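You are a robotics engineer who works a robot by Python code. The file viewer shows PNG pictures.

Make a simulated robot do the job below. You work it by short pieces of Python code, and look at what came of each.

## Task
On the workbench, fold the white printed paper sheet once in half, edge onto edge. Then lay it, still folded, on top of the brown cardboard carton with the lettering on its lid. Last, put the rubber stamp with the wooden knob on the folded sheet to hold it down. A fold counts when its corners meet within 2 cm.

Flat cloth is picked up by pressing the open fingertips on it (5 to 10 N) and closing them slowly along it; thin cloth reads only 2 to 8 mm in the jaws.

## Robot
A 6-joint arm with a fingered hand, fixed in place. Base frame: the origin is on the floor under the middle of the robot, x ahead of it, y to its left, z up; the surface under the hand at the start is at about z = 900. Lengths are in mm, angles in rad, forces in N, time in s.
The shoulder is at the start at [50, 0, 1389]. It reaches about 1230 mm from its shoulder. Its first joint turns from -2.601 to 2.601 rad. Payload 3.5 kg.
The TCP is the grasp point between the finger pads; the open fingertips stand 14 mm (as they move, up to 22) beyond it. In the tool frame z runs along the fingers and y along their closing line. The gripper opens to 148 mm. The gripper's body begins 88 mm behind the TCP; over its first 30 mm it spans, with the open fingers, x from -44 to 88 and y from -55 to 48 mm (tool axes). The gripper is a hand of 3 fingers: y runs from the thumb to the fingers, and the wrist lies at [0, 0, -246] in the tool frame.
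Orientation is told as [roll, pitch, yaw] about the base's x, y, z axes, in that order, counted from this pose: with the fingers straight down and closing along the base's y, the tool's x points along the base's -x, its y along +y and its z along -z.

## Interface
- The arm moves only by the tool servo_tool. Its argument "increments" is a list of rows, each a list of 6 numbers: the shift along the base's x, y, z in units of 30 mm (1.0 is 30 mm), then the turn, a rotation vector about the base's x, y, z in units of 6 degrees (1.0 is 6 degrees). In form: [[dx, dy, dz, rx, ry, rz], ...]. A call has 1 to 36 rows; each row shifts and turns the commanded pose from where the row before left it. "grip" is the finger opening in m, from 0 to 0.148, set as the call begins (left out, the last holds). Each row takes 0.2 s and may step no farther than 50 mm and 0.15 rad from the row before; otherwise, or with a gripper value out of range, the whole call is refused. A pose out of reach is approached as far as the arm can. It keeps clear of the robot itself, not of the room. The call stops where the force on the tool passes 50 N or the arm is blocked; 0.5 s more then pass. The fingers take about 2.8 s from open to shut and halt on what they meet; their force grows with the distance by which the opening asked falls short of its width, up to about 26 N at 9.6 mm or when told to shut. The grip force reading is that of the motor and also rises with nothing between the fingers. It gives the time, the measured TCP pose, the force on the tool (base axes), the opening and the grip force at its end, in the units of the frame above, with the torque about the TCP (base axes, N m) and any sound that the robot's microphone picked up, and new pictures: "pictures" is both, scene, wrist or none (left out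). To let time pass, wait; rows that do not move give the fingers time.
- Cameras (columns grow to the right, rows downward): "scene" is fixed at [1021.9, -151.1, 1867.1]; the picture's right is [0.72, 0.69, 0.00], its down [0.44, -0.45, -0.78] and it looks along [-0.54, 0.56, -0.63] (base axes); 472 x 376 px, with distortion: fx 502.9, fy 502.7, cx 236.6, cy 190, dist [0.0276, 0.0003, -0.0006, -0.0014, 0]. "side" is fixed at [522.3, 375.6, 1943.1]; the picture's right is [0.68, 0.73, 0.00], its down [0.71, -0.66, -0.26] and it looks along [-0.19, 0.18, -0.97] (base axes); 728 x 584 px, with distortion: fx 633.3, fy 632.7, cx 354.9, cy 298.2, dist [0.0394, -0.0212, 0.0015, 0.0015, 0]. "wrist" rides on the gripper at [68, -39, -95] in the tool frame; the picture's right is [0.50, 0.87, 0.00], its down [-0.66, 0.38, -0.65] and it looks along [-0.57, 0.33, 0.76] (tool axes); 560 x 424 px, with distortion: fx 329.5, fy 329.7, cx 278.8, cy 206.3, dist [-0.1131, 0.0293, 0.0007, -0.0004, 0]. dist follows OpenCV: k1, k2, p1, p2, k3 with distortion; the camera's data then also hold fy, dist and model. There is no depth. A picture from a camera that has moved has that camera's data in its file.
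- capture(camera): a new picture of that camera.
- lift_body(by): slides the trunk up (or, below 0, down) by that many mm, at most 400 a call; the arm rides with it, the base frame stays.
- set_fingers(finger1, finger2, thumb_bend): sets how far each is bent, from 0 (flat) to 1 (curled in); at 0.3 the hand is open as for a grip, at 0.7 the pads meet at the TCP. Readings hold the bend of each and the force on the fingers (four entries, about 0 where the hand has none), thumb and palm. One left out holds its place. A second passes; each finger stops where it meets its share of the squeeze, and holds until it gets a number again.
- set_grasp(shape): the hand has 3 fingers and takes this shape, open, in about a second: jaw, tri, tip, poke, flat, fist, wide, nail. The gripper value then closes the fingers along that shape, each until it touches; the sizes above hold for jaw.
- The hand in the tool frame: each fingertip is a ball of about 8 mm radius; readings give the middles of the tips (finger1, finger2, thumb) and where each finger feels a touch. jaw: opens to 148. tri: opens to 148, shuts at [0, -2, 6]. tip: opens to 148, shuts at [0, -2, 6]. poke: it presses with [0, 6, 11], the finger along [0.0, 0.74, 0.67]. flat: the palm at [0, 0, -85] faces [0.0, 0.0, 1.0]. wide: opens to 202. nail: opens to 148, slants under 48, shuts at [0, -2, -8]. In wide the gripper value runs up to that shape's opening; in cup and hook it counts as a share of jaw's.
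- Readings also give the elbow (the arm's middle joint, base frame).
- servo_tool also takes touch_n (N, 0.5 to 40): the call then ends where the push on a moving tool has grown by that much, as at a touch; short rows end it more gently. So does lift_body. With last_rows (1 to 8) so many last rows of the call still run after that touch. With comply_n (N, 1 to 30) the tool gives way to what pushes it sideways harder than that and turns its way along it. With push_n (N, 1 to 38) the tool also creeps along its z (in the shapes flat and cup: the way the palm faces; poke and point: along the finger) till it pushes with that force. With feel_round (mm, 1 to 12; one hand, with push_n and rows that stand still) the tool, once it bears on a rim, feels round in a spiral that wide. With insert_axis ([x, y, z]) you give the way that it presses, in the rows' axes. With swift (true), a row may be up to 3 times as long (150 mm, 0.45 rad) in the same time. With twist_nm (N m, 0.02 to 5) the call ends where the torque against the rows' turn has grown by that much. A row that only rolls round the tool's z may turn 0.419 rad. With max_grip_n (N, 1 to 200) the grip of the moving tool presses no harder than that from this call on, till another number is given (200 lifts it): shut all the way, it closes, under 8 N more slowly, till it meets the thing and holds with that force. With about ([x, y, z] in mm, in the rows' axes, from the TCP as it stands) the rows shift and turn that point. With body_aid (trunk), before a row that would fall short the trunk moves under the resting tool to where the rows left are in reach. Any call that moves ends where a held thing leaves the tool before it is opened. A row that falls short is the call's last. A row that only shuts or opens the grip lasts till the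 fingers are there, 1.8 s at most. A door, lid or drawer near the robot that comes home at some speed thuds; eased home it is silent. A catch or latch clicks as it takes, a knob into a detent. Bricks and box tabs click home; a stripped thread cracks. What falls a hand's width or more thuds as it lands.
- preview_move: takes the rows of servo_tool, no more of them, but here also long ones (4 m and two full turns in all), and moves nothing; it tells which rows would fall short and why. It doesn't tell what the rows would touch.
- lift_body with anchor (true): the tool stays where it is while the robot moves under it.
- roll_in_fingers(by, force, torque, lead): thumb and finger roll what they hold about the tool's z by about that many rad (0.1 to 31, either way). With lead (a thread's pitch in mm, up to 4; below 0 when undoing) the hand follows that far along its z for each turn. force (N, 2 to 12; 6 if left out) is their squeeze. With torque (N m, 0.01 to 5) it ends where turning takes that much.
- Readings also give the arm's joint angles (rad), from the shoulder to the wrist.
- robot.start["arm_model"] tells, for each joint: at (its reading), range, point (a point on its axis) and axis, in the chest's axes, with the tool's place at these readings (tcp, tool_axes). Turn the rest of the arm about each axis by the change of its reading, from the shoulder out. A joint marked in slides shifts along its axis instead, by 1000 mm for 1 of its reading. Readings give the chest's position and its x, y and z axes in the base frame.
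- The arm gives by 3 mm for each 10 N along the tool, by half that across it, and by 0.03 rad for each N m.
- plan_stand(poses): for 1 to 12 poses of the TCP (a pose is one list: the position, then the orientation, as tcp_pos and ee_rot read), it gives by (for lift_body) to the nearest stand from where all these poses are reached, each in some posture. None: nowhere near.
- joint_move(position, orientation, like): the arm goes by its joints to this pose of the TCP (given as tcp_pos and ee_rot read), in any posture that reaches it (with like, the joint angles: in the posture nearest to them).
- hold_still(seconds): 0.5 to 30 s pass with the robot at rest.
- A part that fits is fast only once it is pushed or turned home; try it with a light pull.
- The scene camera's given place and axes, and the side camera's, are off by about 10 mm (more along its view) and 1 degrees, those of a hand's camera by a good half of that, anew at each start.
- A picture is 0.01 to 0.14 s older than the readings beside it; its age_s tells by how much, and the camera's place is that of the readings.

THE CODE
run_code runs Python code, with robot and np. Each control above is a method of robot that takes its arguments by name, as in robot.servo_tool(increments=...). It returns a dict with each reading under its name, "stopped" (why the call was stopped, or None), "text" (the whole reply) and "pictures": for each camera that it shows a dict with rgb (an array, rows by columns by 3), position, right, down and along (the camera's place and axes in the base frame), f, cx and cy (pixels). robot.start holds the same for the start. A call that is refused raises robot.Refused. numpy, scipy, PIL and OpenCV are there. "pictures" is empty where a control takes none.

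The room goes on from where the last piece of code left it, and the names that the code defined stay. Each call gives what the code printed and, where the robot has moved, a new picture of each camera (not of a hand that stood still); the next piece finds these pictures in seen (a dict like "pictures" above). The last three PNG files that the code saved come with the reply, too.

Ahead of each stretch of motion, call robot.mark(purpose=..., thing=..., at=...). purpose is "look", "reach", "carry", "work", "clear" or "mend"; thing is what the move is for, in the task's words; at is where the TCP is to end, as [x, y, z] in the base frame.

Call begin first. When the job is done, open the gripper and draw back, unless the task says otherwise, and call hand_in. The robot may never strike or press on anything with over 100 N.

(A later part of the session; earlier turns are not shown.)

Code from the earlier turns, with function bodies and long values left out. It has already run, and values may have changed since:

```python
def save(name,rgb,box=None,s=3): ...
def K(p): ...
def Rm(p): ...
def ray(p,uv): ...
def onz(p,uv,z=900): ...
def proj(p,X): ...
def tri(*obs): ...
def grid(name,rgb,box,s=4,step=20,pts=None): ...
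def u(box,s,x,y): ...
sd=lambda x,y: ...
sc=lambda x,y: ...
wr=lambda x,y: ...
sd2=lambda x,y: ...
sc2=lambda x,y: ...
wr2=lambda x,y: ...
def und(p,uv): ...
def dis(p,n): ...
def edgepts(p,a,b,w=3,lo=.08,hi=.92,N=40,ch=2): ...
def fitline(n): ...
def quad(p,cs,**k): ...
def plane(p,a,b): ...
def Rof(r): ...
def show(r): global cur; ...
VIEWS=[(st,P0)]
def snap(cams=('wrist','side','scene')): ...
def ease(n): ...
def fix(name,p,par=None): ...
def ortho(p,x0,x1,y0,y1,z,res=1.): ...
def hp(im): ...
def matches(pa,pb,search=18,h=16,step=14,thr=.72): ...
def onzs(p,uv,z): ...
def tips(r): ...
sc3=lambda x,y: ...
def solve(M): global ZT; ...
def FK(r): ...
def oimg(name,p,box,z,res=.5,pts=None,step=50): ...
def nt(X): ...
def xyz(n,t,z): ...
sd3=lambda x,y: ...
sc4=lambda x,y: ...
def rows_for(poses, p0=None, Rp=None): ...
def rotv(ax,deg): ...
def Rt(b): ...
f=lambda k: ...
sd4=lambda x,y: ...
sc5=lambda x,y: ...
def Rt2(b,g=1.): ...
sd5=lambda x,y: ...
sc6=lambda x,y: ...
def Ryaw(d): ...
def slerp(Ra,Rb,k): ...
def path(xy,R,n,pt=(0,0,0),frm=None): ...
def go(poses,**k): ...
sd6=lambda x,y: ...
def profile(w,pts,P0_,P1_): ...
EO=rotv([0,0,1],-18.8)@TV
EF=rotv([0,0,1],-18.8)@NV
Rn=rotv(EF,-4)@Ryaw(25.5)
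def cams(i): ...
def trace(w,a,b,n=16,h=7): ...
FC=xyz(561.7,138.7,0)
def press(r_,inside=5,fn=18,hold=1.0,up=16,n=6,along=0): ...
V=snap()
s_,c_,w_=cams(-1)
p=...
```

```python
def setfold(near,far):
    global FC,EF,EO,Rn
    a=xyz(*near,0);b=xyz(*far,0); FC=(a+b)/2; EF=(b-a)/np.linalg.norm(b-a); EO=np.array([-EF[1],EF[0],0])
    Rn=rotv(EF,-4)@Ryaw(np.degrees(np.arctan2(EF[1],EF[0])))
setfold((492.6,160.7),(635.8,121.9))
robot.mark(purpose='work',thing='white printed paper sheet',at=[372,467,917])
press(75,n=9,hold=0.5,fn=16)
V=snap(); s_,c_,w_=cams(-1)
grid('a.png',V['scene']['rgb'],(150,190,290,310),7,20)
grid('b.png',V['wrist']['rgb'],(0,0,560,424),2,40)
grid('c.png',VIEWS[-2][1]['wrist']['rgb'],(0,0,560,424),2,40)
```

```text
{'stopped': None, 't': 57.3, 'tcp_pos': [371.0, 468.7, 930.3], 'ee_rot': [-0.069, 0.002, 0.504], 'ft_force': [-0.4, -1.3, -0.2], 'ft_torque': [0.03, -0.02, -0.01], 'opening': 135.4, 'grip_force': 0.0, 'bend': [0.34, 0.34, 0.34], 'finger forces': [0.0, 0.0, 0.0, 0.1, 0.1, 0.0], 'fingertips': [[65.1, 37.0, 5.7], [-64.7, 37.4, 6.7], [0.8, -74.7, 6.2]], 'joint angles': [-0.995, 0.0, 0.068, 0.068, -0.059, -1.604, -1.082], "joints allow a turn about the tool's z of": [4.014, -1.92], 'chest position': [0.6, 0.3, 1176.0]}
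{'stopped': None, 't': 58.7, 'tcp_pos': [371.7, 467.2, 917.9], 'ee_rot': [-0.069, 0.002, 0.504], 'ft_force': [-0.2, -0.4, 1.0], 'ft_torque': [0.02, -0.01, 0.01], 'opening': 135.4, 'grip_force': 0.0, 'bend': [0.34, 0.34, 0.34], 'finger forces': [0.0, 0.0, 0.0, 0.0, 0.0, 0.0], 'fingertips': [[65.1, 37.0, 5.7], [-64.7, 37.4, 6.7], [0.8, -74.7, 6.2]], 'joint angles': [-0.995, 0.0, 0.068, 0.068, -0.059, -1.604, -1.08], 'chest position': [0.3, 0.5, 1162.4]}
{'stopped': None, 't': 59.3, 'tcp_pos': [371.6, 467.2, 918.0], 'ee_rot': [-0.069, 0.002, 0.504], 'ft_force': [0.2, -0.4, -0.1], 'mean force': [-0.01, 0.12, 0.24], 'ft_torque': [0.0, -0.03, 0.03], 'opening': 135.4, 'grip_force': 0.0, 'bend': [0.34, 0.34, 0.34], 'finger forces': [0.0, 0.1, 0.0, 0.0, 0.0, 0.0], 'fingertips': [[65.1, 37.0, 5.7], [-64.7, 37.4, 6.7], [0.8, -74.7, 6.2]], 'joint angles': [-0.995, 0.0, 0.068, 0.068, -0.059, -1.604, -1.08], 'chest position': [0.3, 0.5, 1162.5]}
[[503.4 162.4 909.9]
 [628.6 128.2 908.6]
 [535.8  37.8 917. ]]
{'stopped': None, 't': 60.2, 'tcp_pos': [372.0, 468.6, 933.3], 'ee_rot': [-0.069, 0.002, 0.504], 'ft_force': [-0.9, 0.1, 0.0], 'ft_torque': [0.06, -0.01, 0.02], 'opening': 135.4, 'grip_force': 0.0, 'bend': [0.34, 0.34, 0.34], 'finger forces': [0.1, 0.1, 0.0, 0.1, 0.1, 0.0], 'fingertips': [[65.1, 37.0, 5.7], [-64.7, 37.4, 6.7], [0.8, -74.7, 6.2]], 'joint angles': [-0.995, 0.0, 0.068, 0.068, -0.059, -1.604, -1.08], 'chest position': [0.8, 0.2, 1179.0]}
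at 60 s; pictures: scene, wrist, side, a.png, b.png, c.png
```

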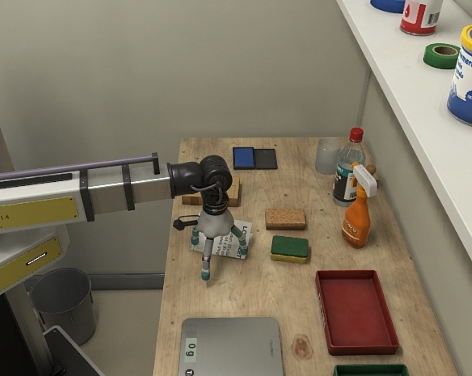

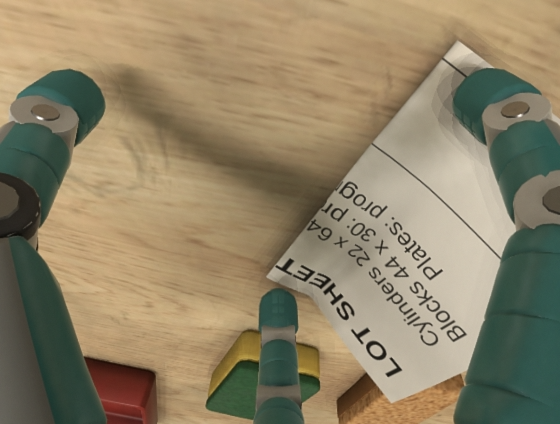

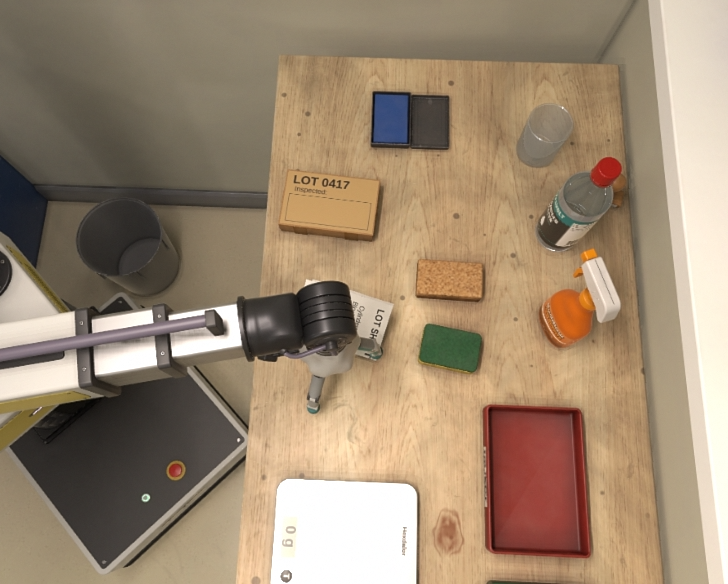

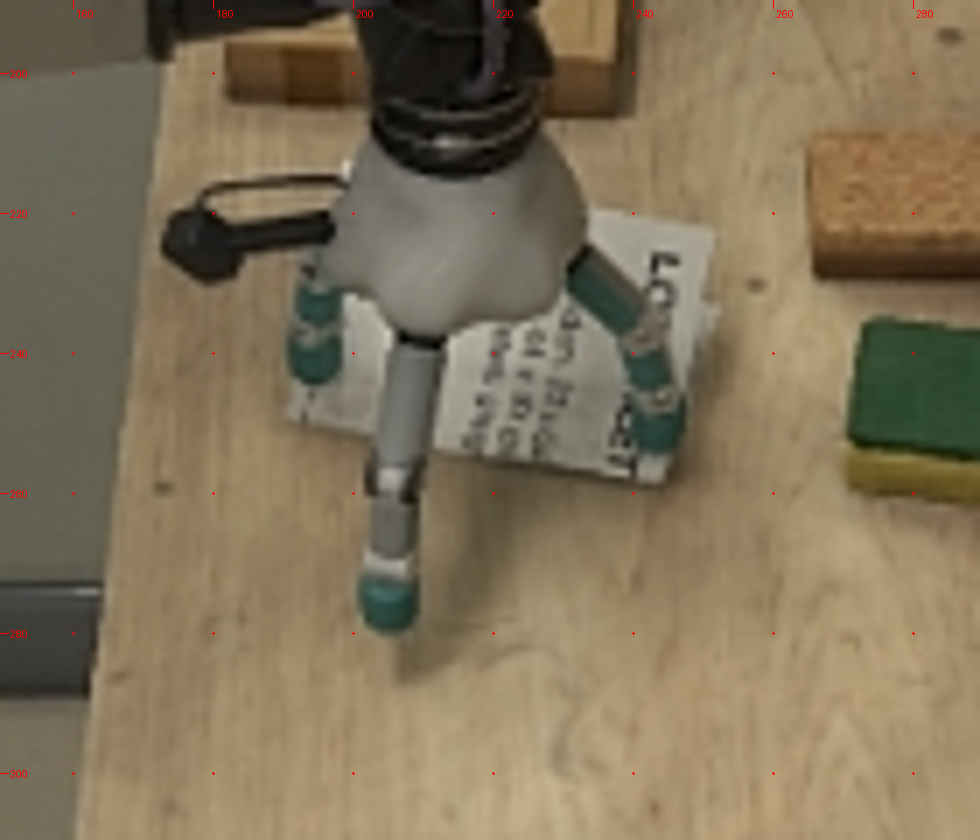

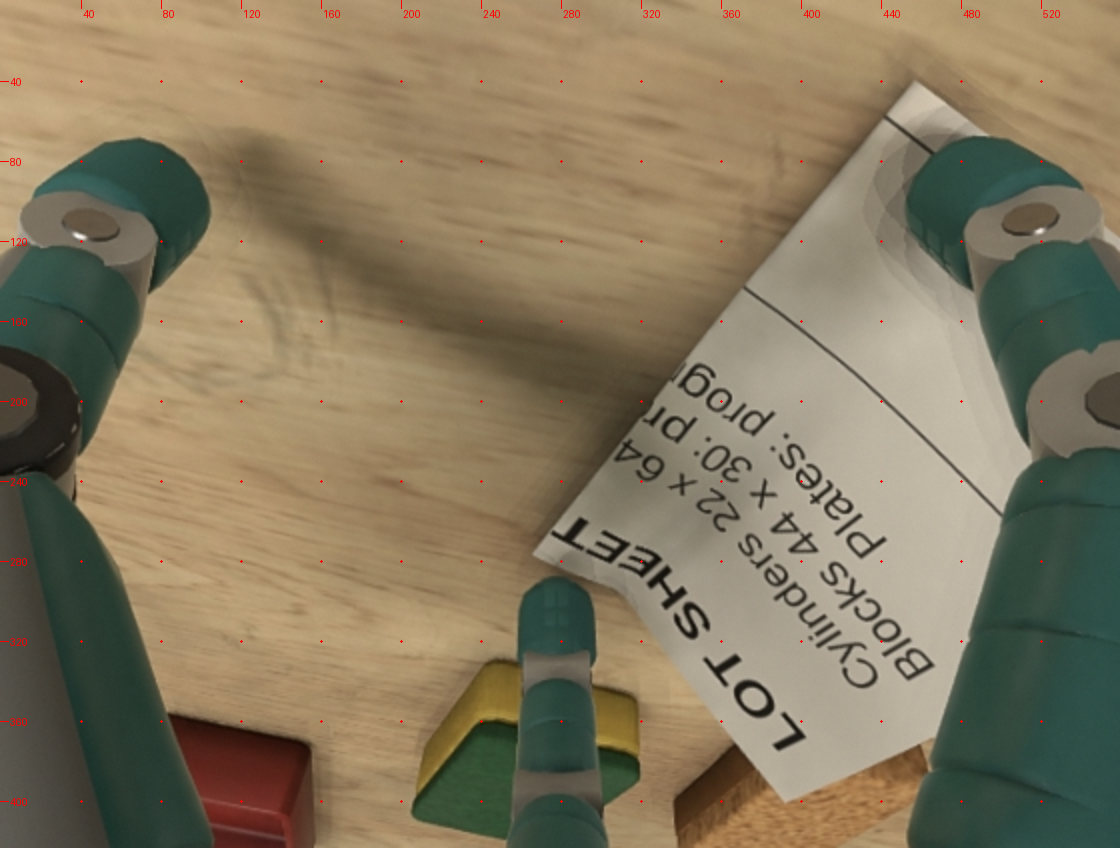

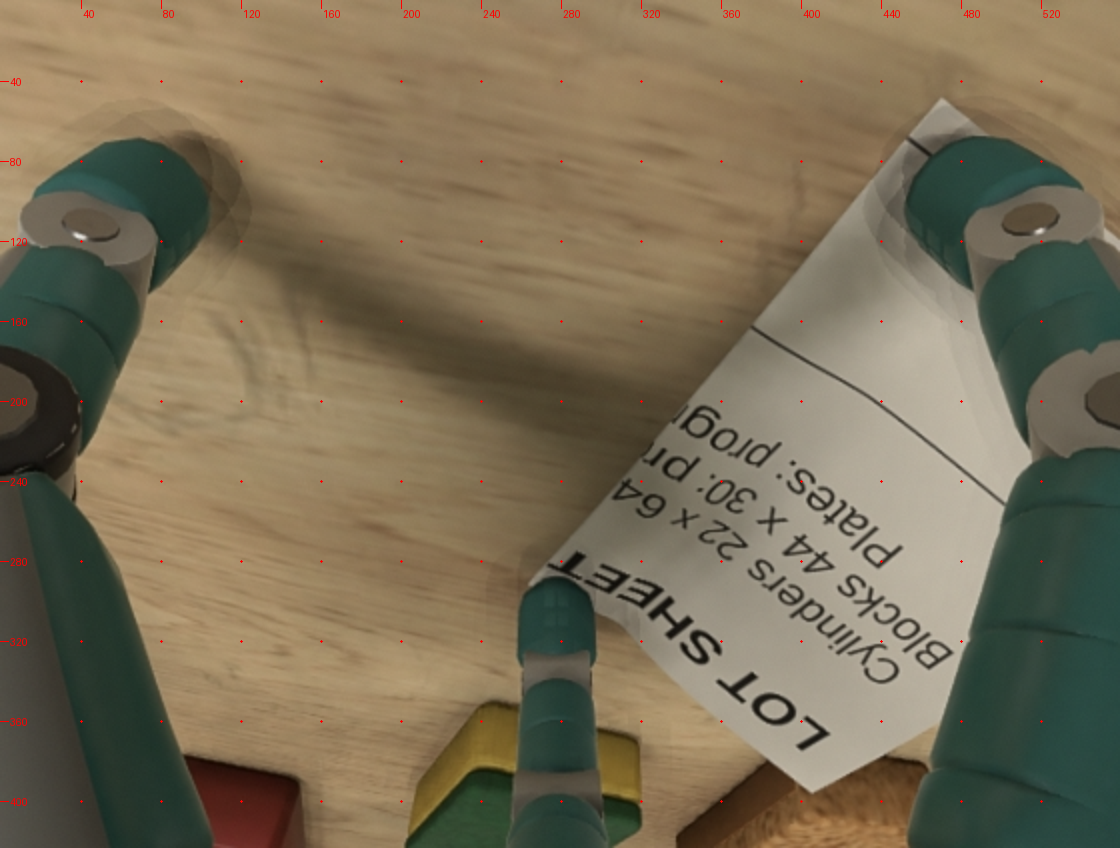

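```python
robot.mark(purpose='work',thing='white printed paper sheet',at=[372,467,916])
show(robot.lift_body(by=-21,touch_n=16))
show(robot.hold_still(seconds=0.5)); print(nt(tips(cur)))
snap()
assert cur['mean force'][2]>8
show(robot.lift_body(by=16))
V=snap(); s_,c_,w_=cams(-1)
grid('a.png',V['scene']['rgb'],(150,190,290,310),7,20)
grid('b.png',V['wrist']['rgb'],(0,0,560,424),2,40)
grid('c.png',VIEWS[-2][1]['wrist']['rgb'],(0,0,560,424),2,40)
```

```text
{'stopped': 'the force on the tool changed by as much as was asked; the commanded pose is now the measured one', 't': 62.2, 'tcp_pos': [369.9, 467.5, 915.2], 'ee_rot': [-0.054, 0.0, 0.504], 'ft_force': [0.8, -0.2, 4.2], 'ft_torque': [0.11, 0.12, -0.05], 'opening': 134.2, 'grip_force': 0.0, 'bend': [0.34, 0.34, 0.34], 'finger forces': [0.0, 0.0, 0.0, 0.1, 0.1, 0.0], 'fingertips': [[65.1, 37.0, 5.7], [-65.0, 36.9, 6.3], [0.8, -74.7, 6.2]], 'joint angles': [-0.991, 0.0, 0.066, 0.066, -0.049, -1.597, -1.084], 'chest position': [-1.2, -0.2, 1160.6]}
{'stopped': None, 't': 62.8, 'tcp_pos': [370.2, 467.7, 915.4], 'ee_rot': [-0.06, -0.002, 0.501], 'ft_force': [0.3, -0.4, 7.8], 'mean force': [1.13, -0.09, 6.97], 'ft_torque': [0.26, 0.13, 0.0], 'opening': 134.5, 'grip_force': 0.1, 'bend': [0.34, 0.34, 0.34], 'finger forces': [0.0, 0.0, 0.0, 0.0, 0.1, 0.0], 'fingertips': [[65.1, 37.0, 5.7], [-65.3, 37.0, 6.2], [0.8, -74.7, 6.2]], 'joint angles': [-0.993, 0.0, 0.066, 0.066, -0.052, -1.599, -1.082], 'chest position': [-1.1, -0.2, 1160.7]}
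[[502.9 163.9 907.4]
 [628.5 128.8 907.1]
 [534.9  39.2 913.7]]
Traceback (most recent call last):
  File "code44", line 6, in <module>
    assert cur['mean force'][2]>8
           ^^^^^^^^^^^^^^^^^^^^^^
AssertionError
at 63 s; pictures: scene, wrist, side
```

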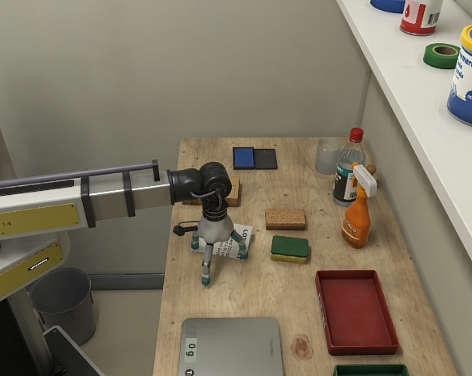

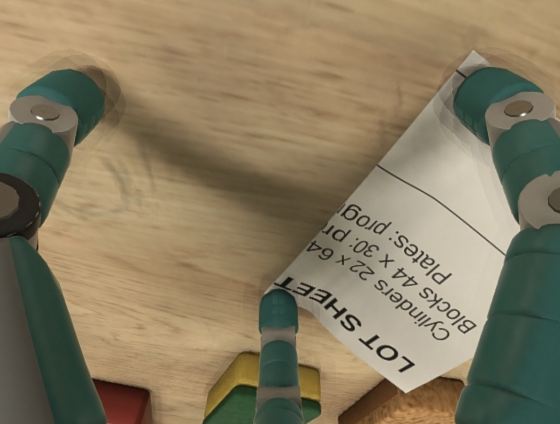

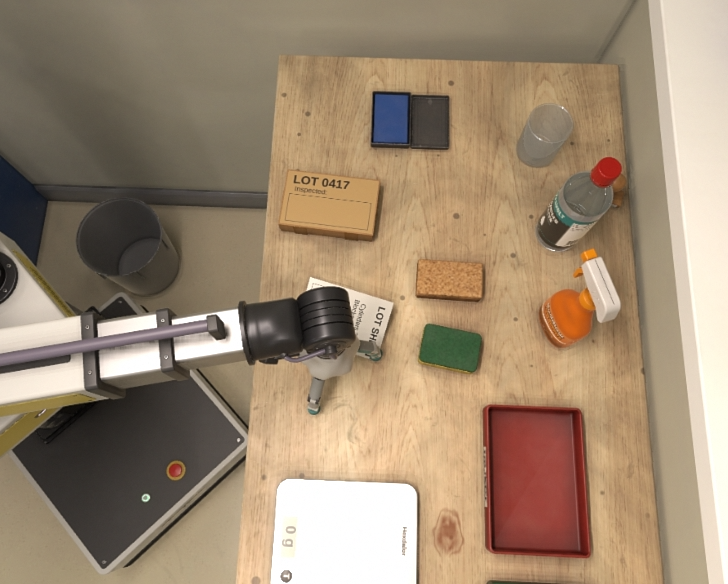

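```python
show(robot.lift_body(by=-1.5))
show(robot.lift_body(by=20))
V=snap(); s_,c_,w_=cams(-1)
grid('a.png',V['scene']['rgb'],(150,190,290,310),7,20)
grid('b.png',V['wrist']['rgb'],(0,0,560,424),2,40)
```

```text
{'stopped': None, 't': 63.5, 'tcp_pos': [371.8, 466.6, 914.8], 'ee_rot': [-0.051, 0.0, 0.501], 'ft_force': [0.8, -1.6, 13.3], 'ft_torque': [0.49, 0.18, -0.08], 'opening': 133.8, 'grip_force': 0.1, 'bend': [0.34, 0.33, 0.34], 'finger forces': [0.0, 0.7, 0.0, 0.0, 0.0, 0.1], 'fingertips': [[64.7, 38.3, 5.2], [-65.7, 37.9, 5.0], [0.8, -74.7, 6.2]], 'touch': [None, [-68.2, 44.2, 12.5], None], 'joint angles': [-0.99, 0.0, 0.066, 0.066, -0.044, -1.597, -1.084], 'chest position': [0.7, -0.6, 1159.2]}
{'stopped': None, 't': 64.3, 'tcp_pos': [371.0, 467.9, 936.0], 'ee_rot': [-0.068, 0.0, 0.504], 'ft_force': [0.3, 0.0, 0.2], 'ft_torque': [-0.01, 0.0, 0.02], 'opening': 134.2, 'grip_force': 0.1, 'bend': [0.34, 0.34, 0.34], 'finger forces': [0.0, 0.0, 0.0, 0.0, 0.1, 0.0], 'fingertips': [[64.0, 36.9, 5.8], [-63.4, 37.6, 5.9], [0.8, -74.7, 6.2]], 'joint angles': [-0.995, 0.0, 0.068, 0.068, -0.059, -1.604, -1.08], 'chest position': [0.1, 0.2, 1180.5]}
at 65 s; pictures: scene, wrist, side, a.png, b.png
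```

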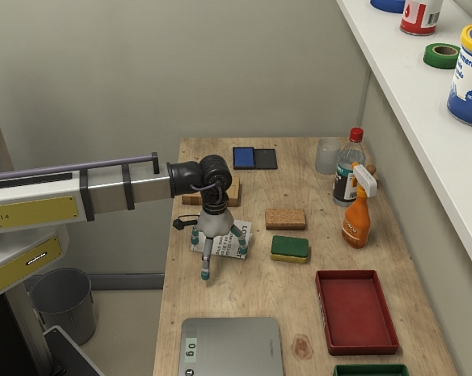

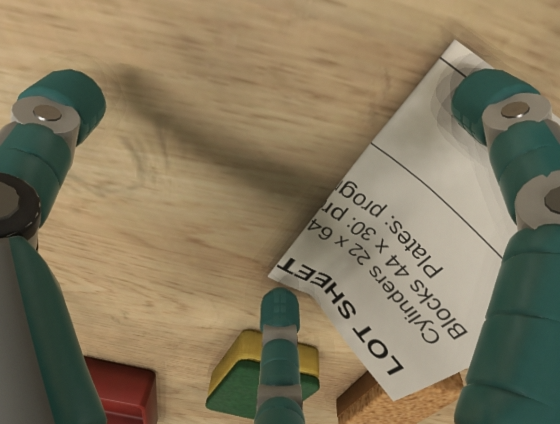

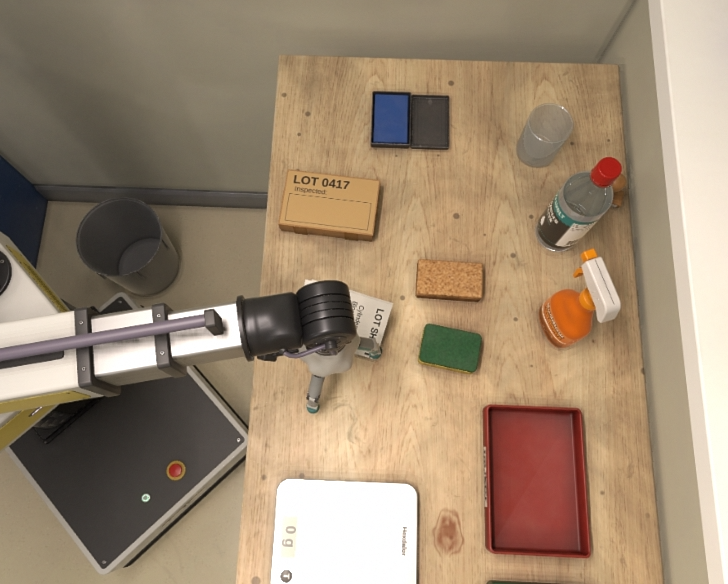

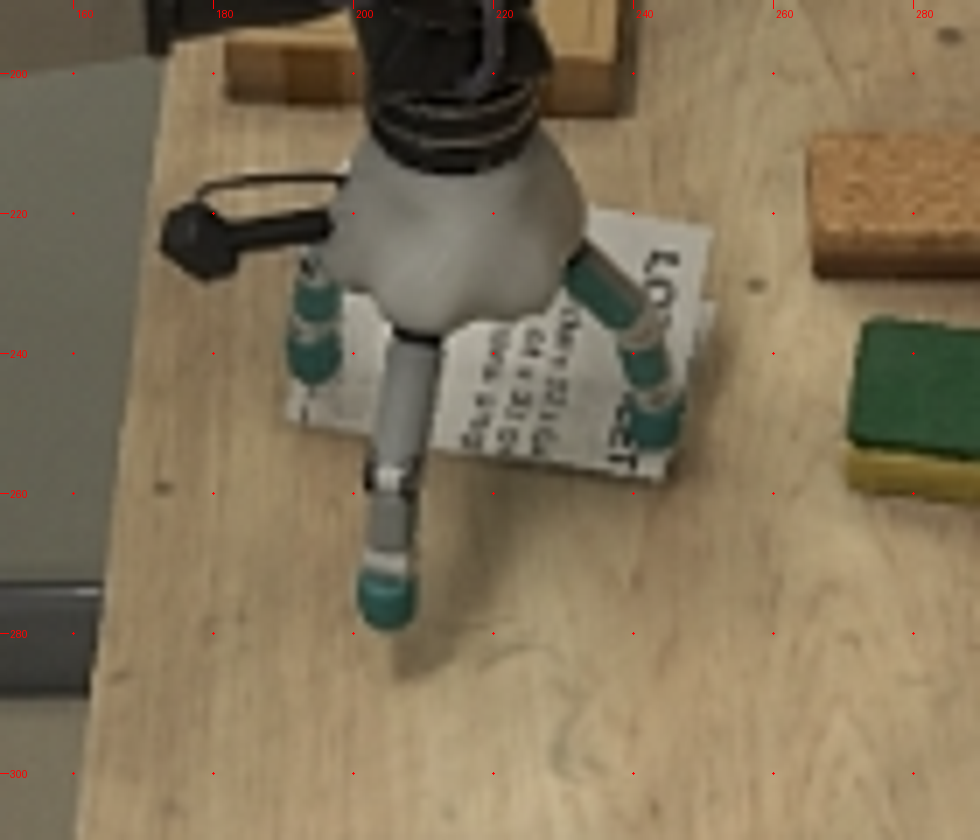

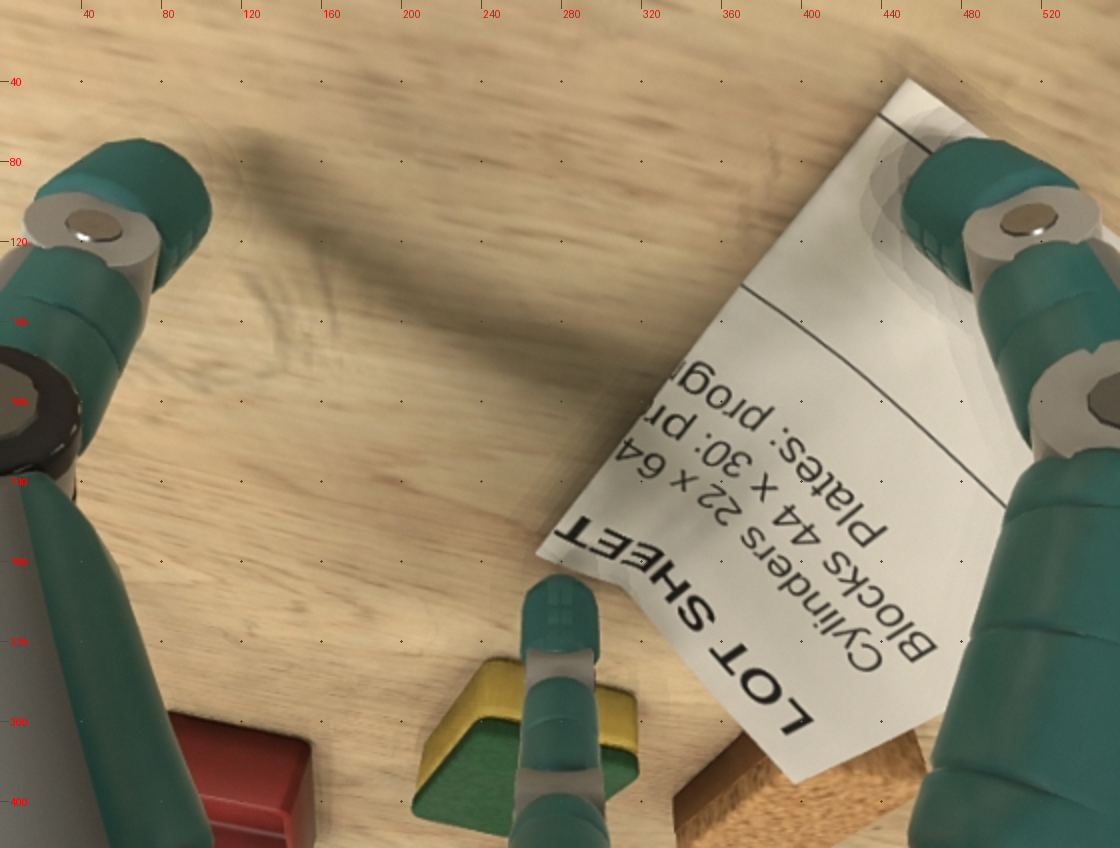

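```python
V=snap(); s_,c_,w_=cams(-1)
grid('a.png',V['scene']['rgb'],(180,205,265,270),12,20)
grid('b.png',V['wrist']['rgb'],(240,0,560,424),3,20)
grid('c.png',V['side']['rgb'],(280,260,410,380),8,20)
```

```text
at 65 s; pictures: a.png, b.png, c.png
```

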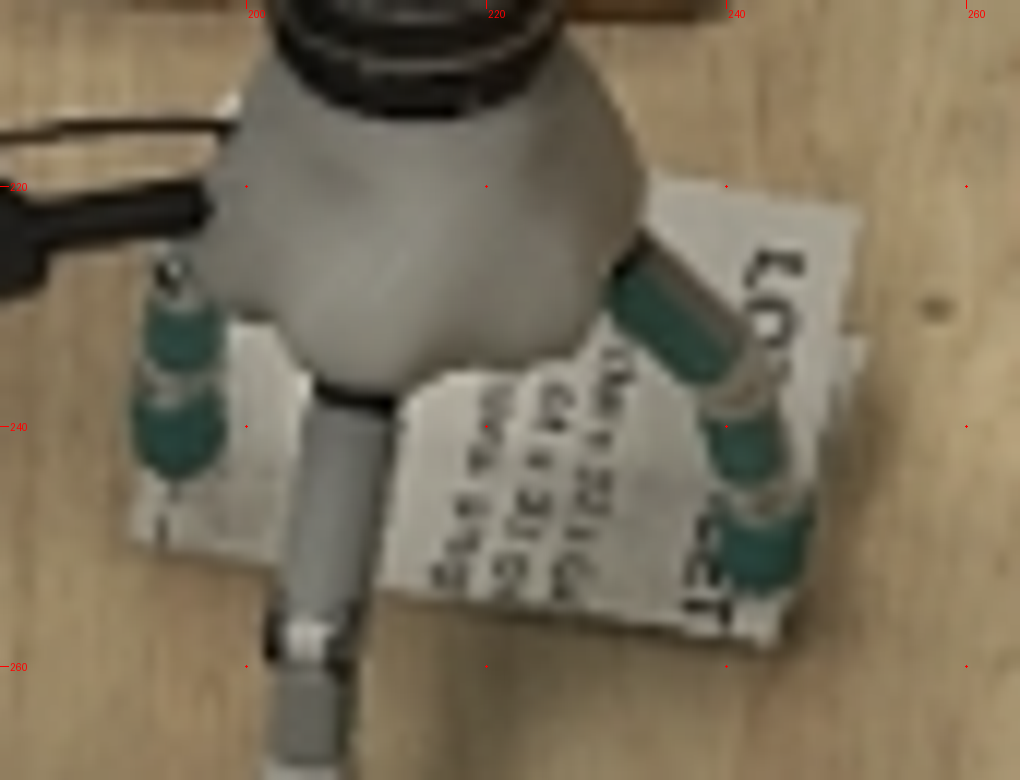

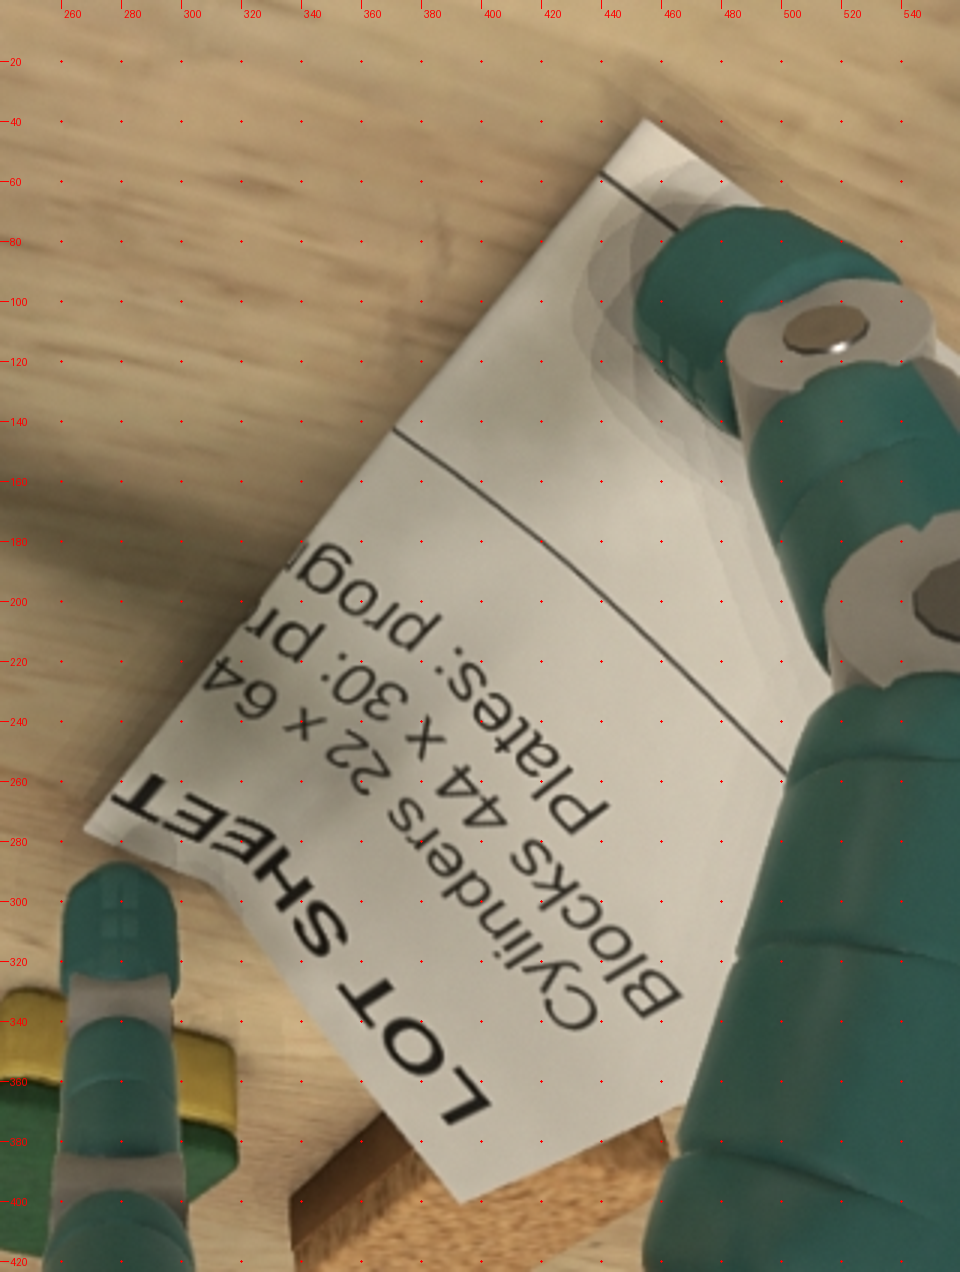

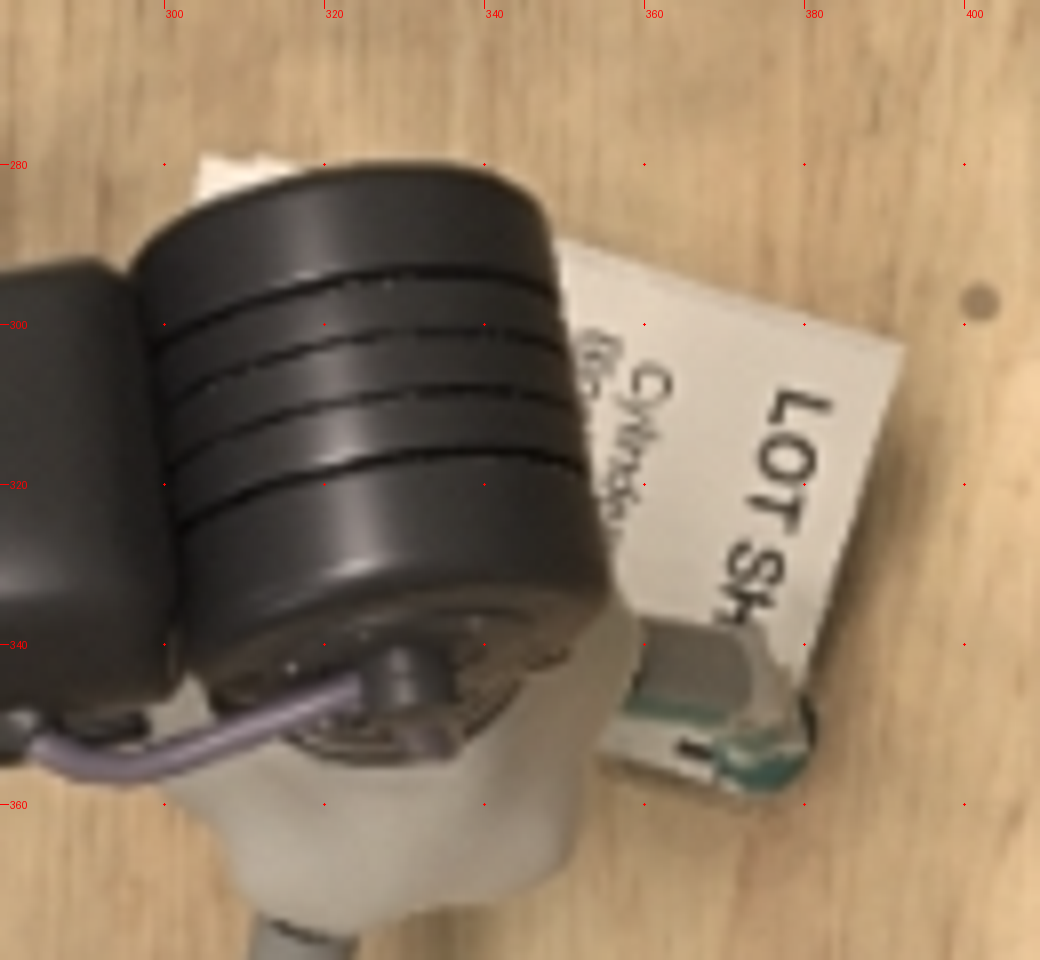

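```python
sc7=lambda x,y:u((180,205),12,x,y); wr7=lambda x,y:u((240,0),3,x,y); sd7=lambda x,y:u((280,260),8,x,y)
cf=tri((c_,sc7(860,209)),(w_,wr7(461,1203)))[0]; ff=tri((c_,sc7(773,643)),(w_,wr7(82,829)))[0]; fn=tri((c_,sc7(128,540)),(w_,wr7(645,118)))[0]
print('corner far',nt(cf),'fold far',nt(ff),'fold near',nt(fn))
print('corner near',nt(tri((s_,sd7(202,154)),(c_,sc7(232,90)))[0]),'lower far',nt(tri((s_,sd7(906,346)),(c_,sc7(870,340)))[0]))
setfold(nt(fn)[:2],nt(ff)[:2])
print('far edge',profile(w_,[wr7(82,829),wr7(150,858),wr7(213,885),wr7(270,962),wr7(370,1090),wr7(461,1203)],ff.copy(),cf.copy()))
line=[wr7(393,429),wr7(550,545),wr7(680,665),wr7(785,771)]
P0_=onz(w_,line[0],902.5)
pr=profile(w_,trace(w_,line,None),P0_.copy(),P0_+EO*100); dl=np.diff(pr,axis=0)
print(np.c_[pr[1:],np.degrees(np.arctan2(dl[:,1],dl[:,0]))].T)
```

```text
corner far [655.5 205.2 957. ] fold far [634.  123.8 904. ] fold near [491.4 161.5 899.7]
corner near [514.  240.1 963.9] lower far [660.4 223.2 900. ]
far edge [[-0.2  3.8]
 [15.3  4.5]
 [30.2  5.2]
 [43.3 18.7]
 [65.  39.5]
 [83.8 56.8]]
[[ 5.2  9.8 13.8 18.2 22.1 26.  30.2 33.7 37.2 41.  44.3 48.  51.1 54.2
  57.6]
 [ 4.3  5.5  7.   9.  10.8 12.8 15.4 18.  20.8 23.9 26.8 30.1 33.1 36.
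  39.3]
 [56.6 14.9 21.1 24.5 24.8 26.5 32.1 36.6 38.4 39.3 41.1 42.3 43.8 43.9
  43.9]]
at 65 s; pictures: none, as the robot has not moved
```

```python
Rv=Ryaw(np.degrees(np.arctan2(EF[1],EF[0])))
tgt=FC+EF*48+EO*33
robot.mark(purpose='mend',thing='white printed paper sheet',at=[float(tgt[0]),float(tgt[1]),916])
show(robot.lift_body(by=20))
P=path(tgt,Rv,11); go(P,grip=0.024)
print(nt(tips(cur)))
show(robot.lift_body(by=-30))
show(robot.lift_body(by=-18,touch_n=18))
print(nt(tips(cur)))
V=snap(); s_,c_,w_=cams(-1)
grid('a.png',V['scene']['rgb'],(150,190,290,310),7,20)
grid('b.png',V['wrist']['rgb'],(0,0,560,424),2,40)
```

```text
{'stopped': None, 't': 65.4, 'tcp_pos': [370.6, 468.0, 955.4], 'ee_rot': [-0.068, 0.0, 0.504], 'ft_force': [0.2, -0.3, 0.5], 'ft_torque': [0.01, -0.04, 0.04], 'opening': 134.2, 'grip_force': 0.1, 'bend': [0.34, 0.34, 0.34], 'finger forces': [0.0, 0.1, 0.0, 0.1, 0.0, 0.0], 'fingertips': [[65.2, 37.8, 6.1], [-65.7, 37.9, 6.2], [0.8, -74.7, 6.2]], 'joint angles': [-0.997, 0.0, 0.068, 0.068, -0.059, -1.604, -1.08], 'chest position': [0.4, -0.5, 1199.7]}
{'stopped': None, 't': 68.0, 'tcp_pos': [377.7, 547.2, 953.8], 'ee_rot': [0.002, -0.001, 0.518], 'ft_force': [1.2, 1.1, -0.2], 'ft_torque': [0.02, 0.01, -0.02], 'opening': 24.7, 'grip_force': 0.1, 'bend': [0.68, 0.68, 0.63], 'finger forces': [0.1, 0.1, 0.0, 0.1, 0.1, 0.0], 'fingertips': [[11.7, 7.0, 2.5], [-11.6, 6.7, 3.8], [0.2, -19.3, 4.0]], 'joint angles': [-1.03, 0.0, 0.099, 0.099, 0.002, -1.569, -1.059], "joints allow a turn about the tool's z of": [4.014, -1.92], 'chest position': [0.7, 0.8, 1199.9]}
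[[607.1 172.6 951.3]
 [629.6 166.4 950. ]
 [611.6 144.2 949.8]]
{'stopped': None, 't': 69.0, 'tcp_pos': [377.7, 545.9, 923.8], 'ee_rot': [0.002, -0.001, 0.518], 'ft_force': [-0.4, -0.2, -0.1], 'ft_torque': [-0.01, 0.01, 0.01], 'opening': 24.7, 'grip_force': 0.1, 'bend': [0.64, 0.64, 0.63], 'finger forces': [0.1, 0.1, 0.1, 0.0, 0.0, 0.0], 'fingertips': [[17.2, 10.3, 6.0], [-17.1, 9.7, 6.3], [-0.2, -19.7, 6.1]], 'joint angles': [-1.028, 0.0, 0.098, 0.098, 0.002, -1.569, -1.059], 'chest position': [0.4, 0.1, 1169.8]}
{'stopped': 'the force on the tool changed by as much as was asked; the commanded pose is now the measured one', 't': 70.5, 'tcp_pos': [379.5, 546.7, 915.6], 'ee_rot': [0.002, -0.003, 0.518], 'ft_force': [-0.1, 0.4, 13.0], 'ft_torque': [-0.02, -0.06, 0.01], 'opening': 24.5, 'grip_force': 0.0, 'bend': [0.64, 0.64, 0.63], 'finger forces': [0.0, 0.0, 0.0, 0.1, 0.1, 0.0], 'fingertips': [[17.2, 10.3, 6.0], [-17.1, 9.7, 6.3], [-0.2, -19.7, 6.1]], 'joint angles': [-1.03, 0.0, 0.099, 0.099, 0.0, -1.567, -1.059], 'chest position': [-0.3, -1.2, 1161.2]}
[[603.6 175.5 909.6]
 [636.6 166.3 909.4]
 [612.9 142.1 909.5]]
at 70 s; pictures: scene, wrist, side, a.png, b.png
```

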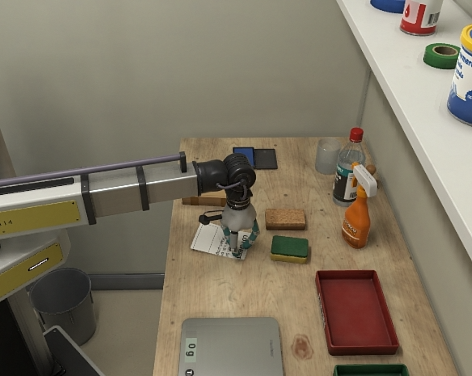

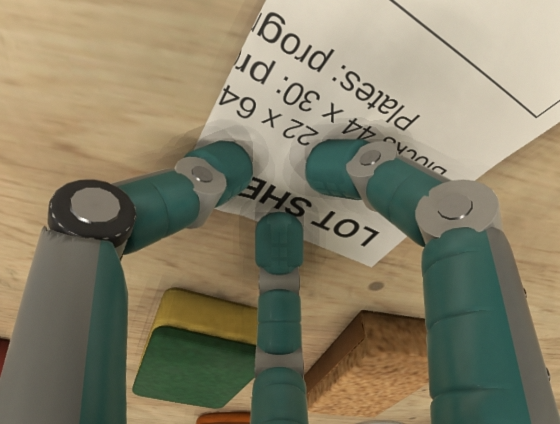

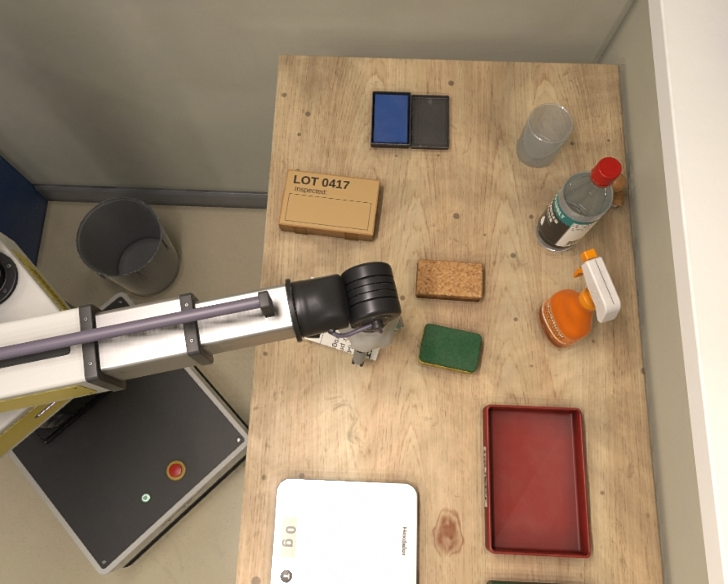

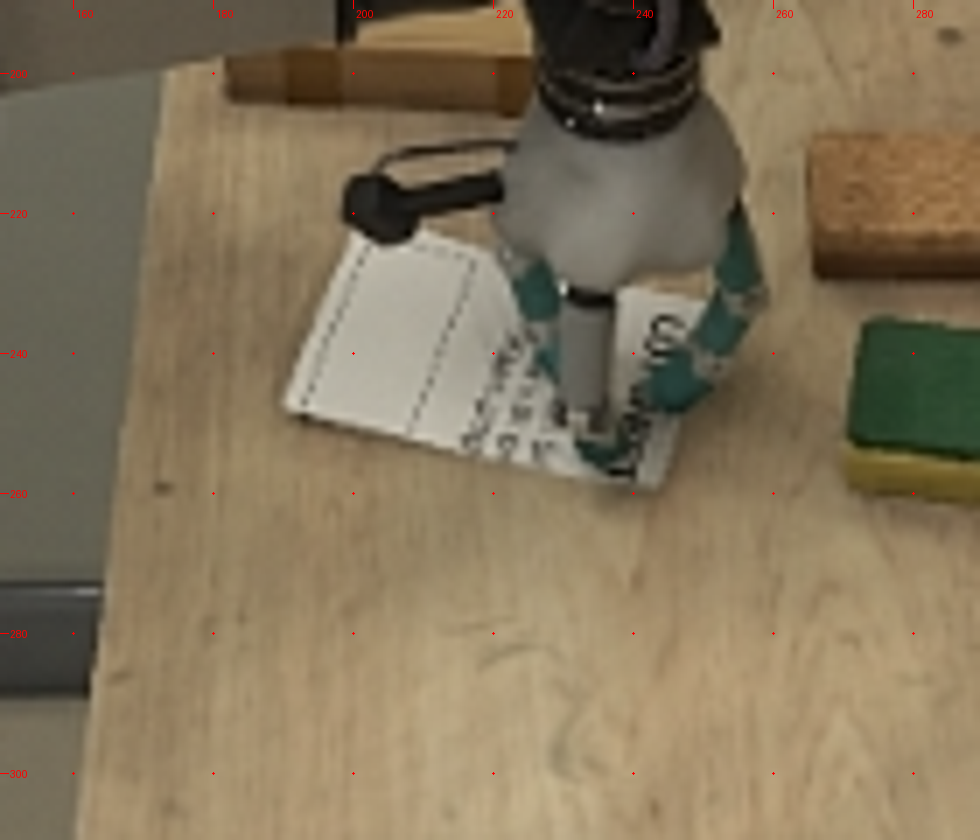

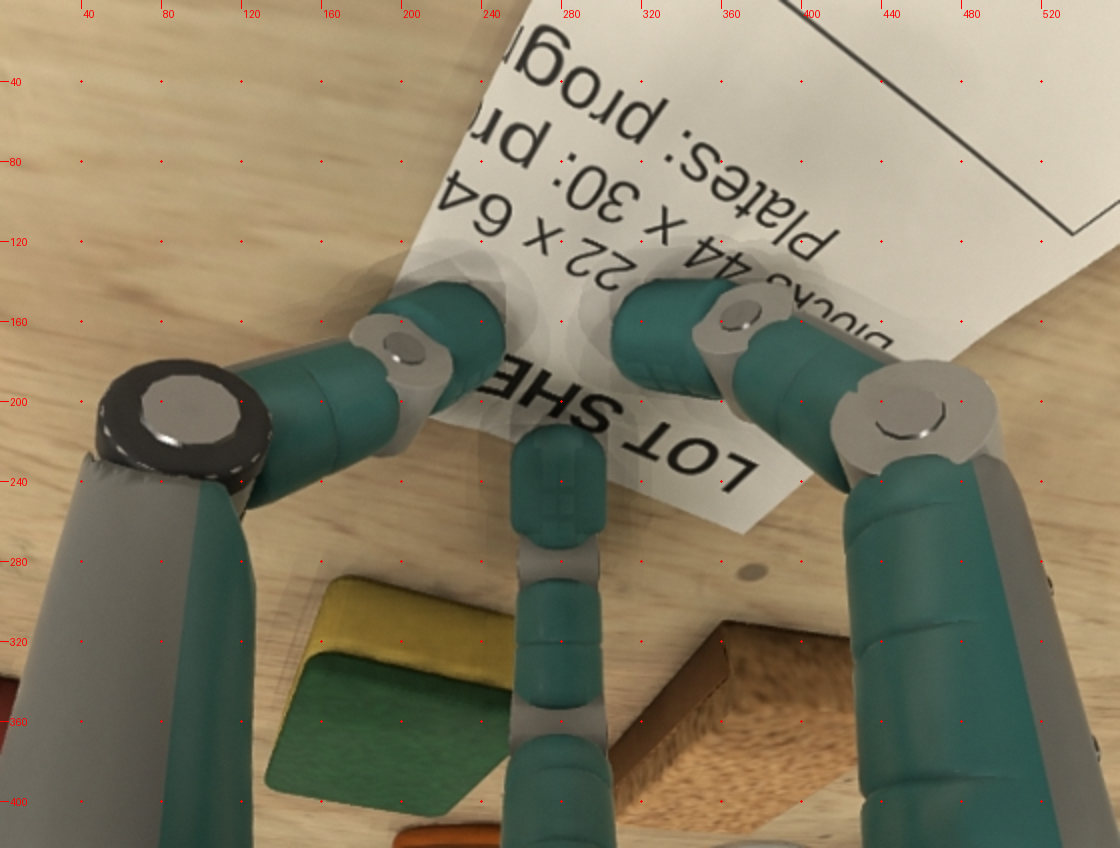

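```python
show(robot.hold_still(seconds=1.5))
show(robot.lift_body(by=45))
V=snap(); s_,c_,w_=cams(-1)
grid('a.png',V['scene']['rgb'],(150,190,290,310),7,20)
grid('b.png',V['wrist']['rgb'],(0,0,560,424),2,40)
```

```text
{'stopped': None, 't': 72.0, 'tcp_pos': [379.2, 546.9, 915.8], 'ee_rot': [0.004, -0.001, 0.518], 'ft_force': [0.1, 0.5, 15.5], 'mean force': [0.75, 0.77, 13.81], 'ft_torque': [-0.01, 0.01, 0.02], 'opening': 24.0, 'grip_force': 0.0, 'bend': [0.64, 0.64, 0.63], 'finger forces': [0.0, 0.0, 0.1, 0.1, 0.0, 0.0], 'fingertips': [[17.2, 10.3, 6.0], [-17.1, 9.7, 6.3], [-0.2, -19.7, 6.1]], 'joint angles': [-1.028, 0.0, 0.099, 0.099, 0.002, -1.569, -1.061], 'chest position': [-0.5, -1.3, 1161.4]}
{'stopped': None, 't': 72.9, 'tcp_pos': [378.0, 546.5, 961.0], 'ee_rot': [0.002, -0.001, 0.518], 'ft_force': [-0.6, -0.1, -0.4], 'ft_torque': [-0.02, 0.02, -0.02], 'opening': 23.5, 'grip_force': 0.1, 'bend': [0.64, 0.64, 0.64], 'finger forces': [0.0, 0.1, 0.1, 0.0, 0.0, 0.0], 'fingertips': [[16.9, 9.3, 5.6], [-17.1, 9.7, 6.3], [-0.2, -19.7, 6.1]], 'joint angles': [-1.03, 0.0, 0.099, 0.099, 0.002, -1.569, -1.059], 'chest position': [-0.2, -0.2, 1206.8]}
at 73 s; pictures: scene, wrist, side, a.png, b.png
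```

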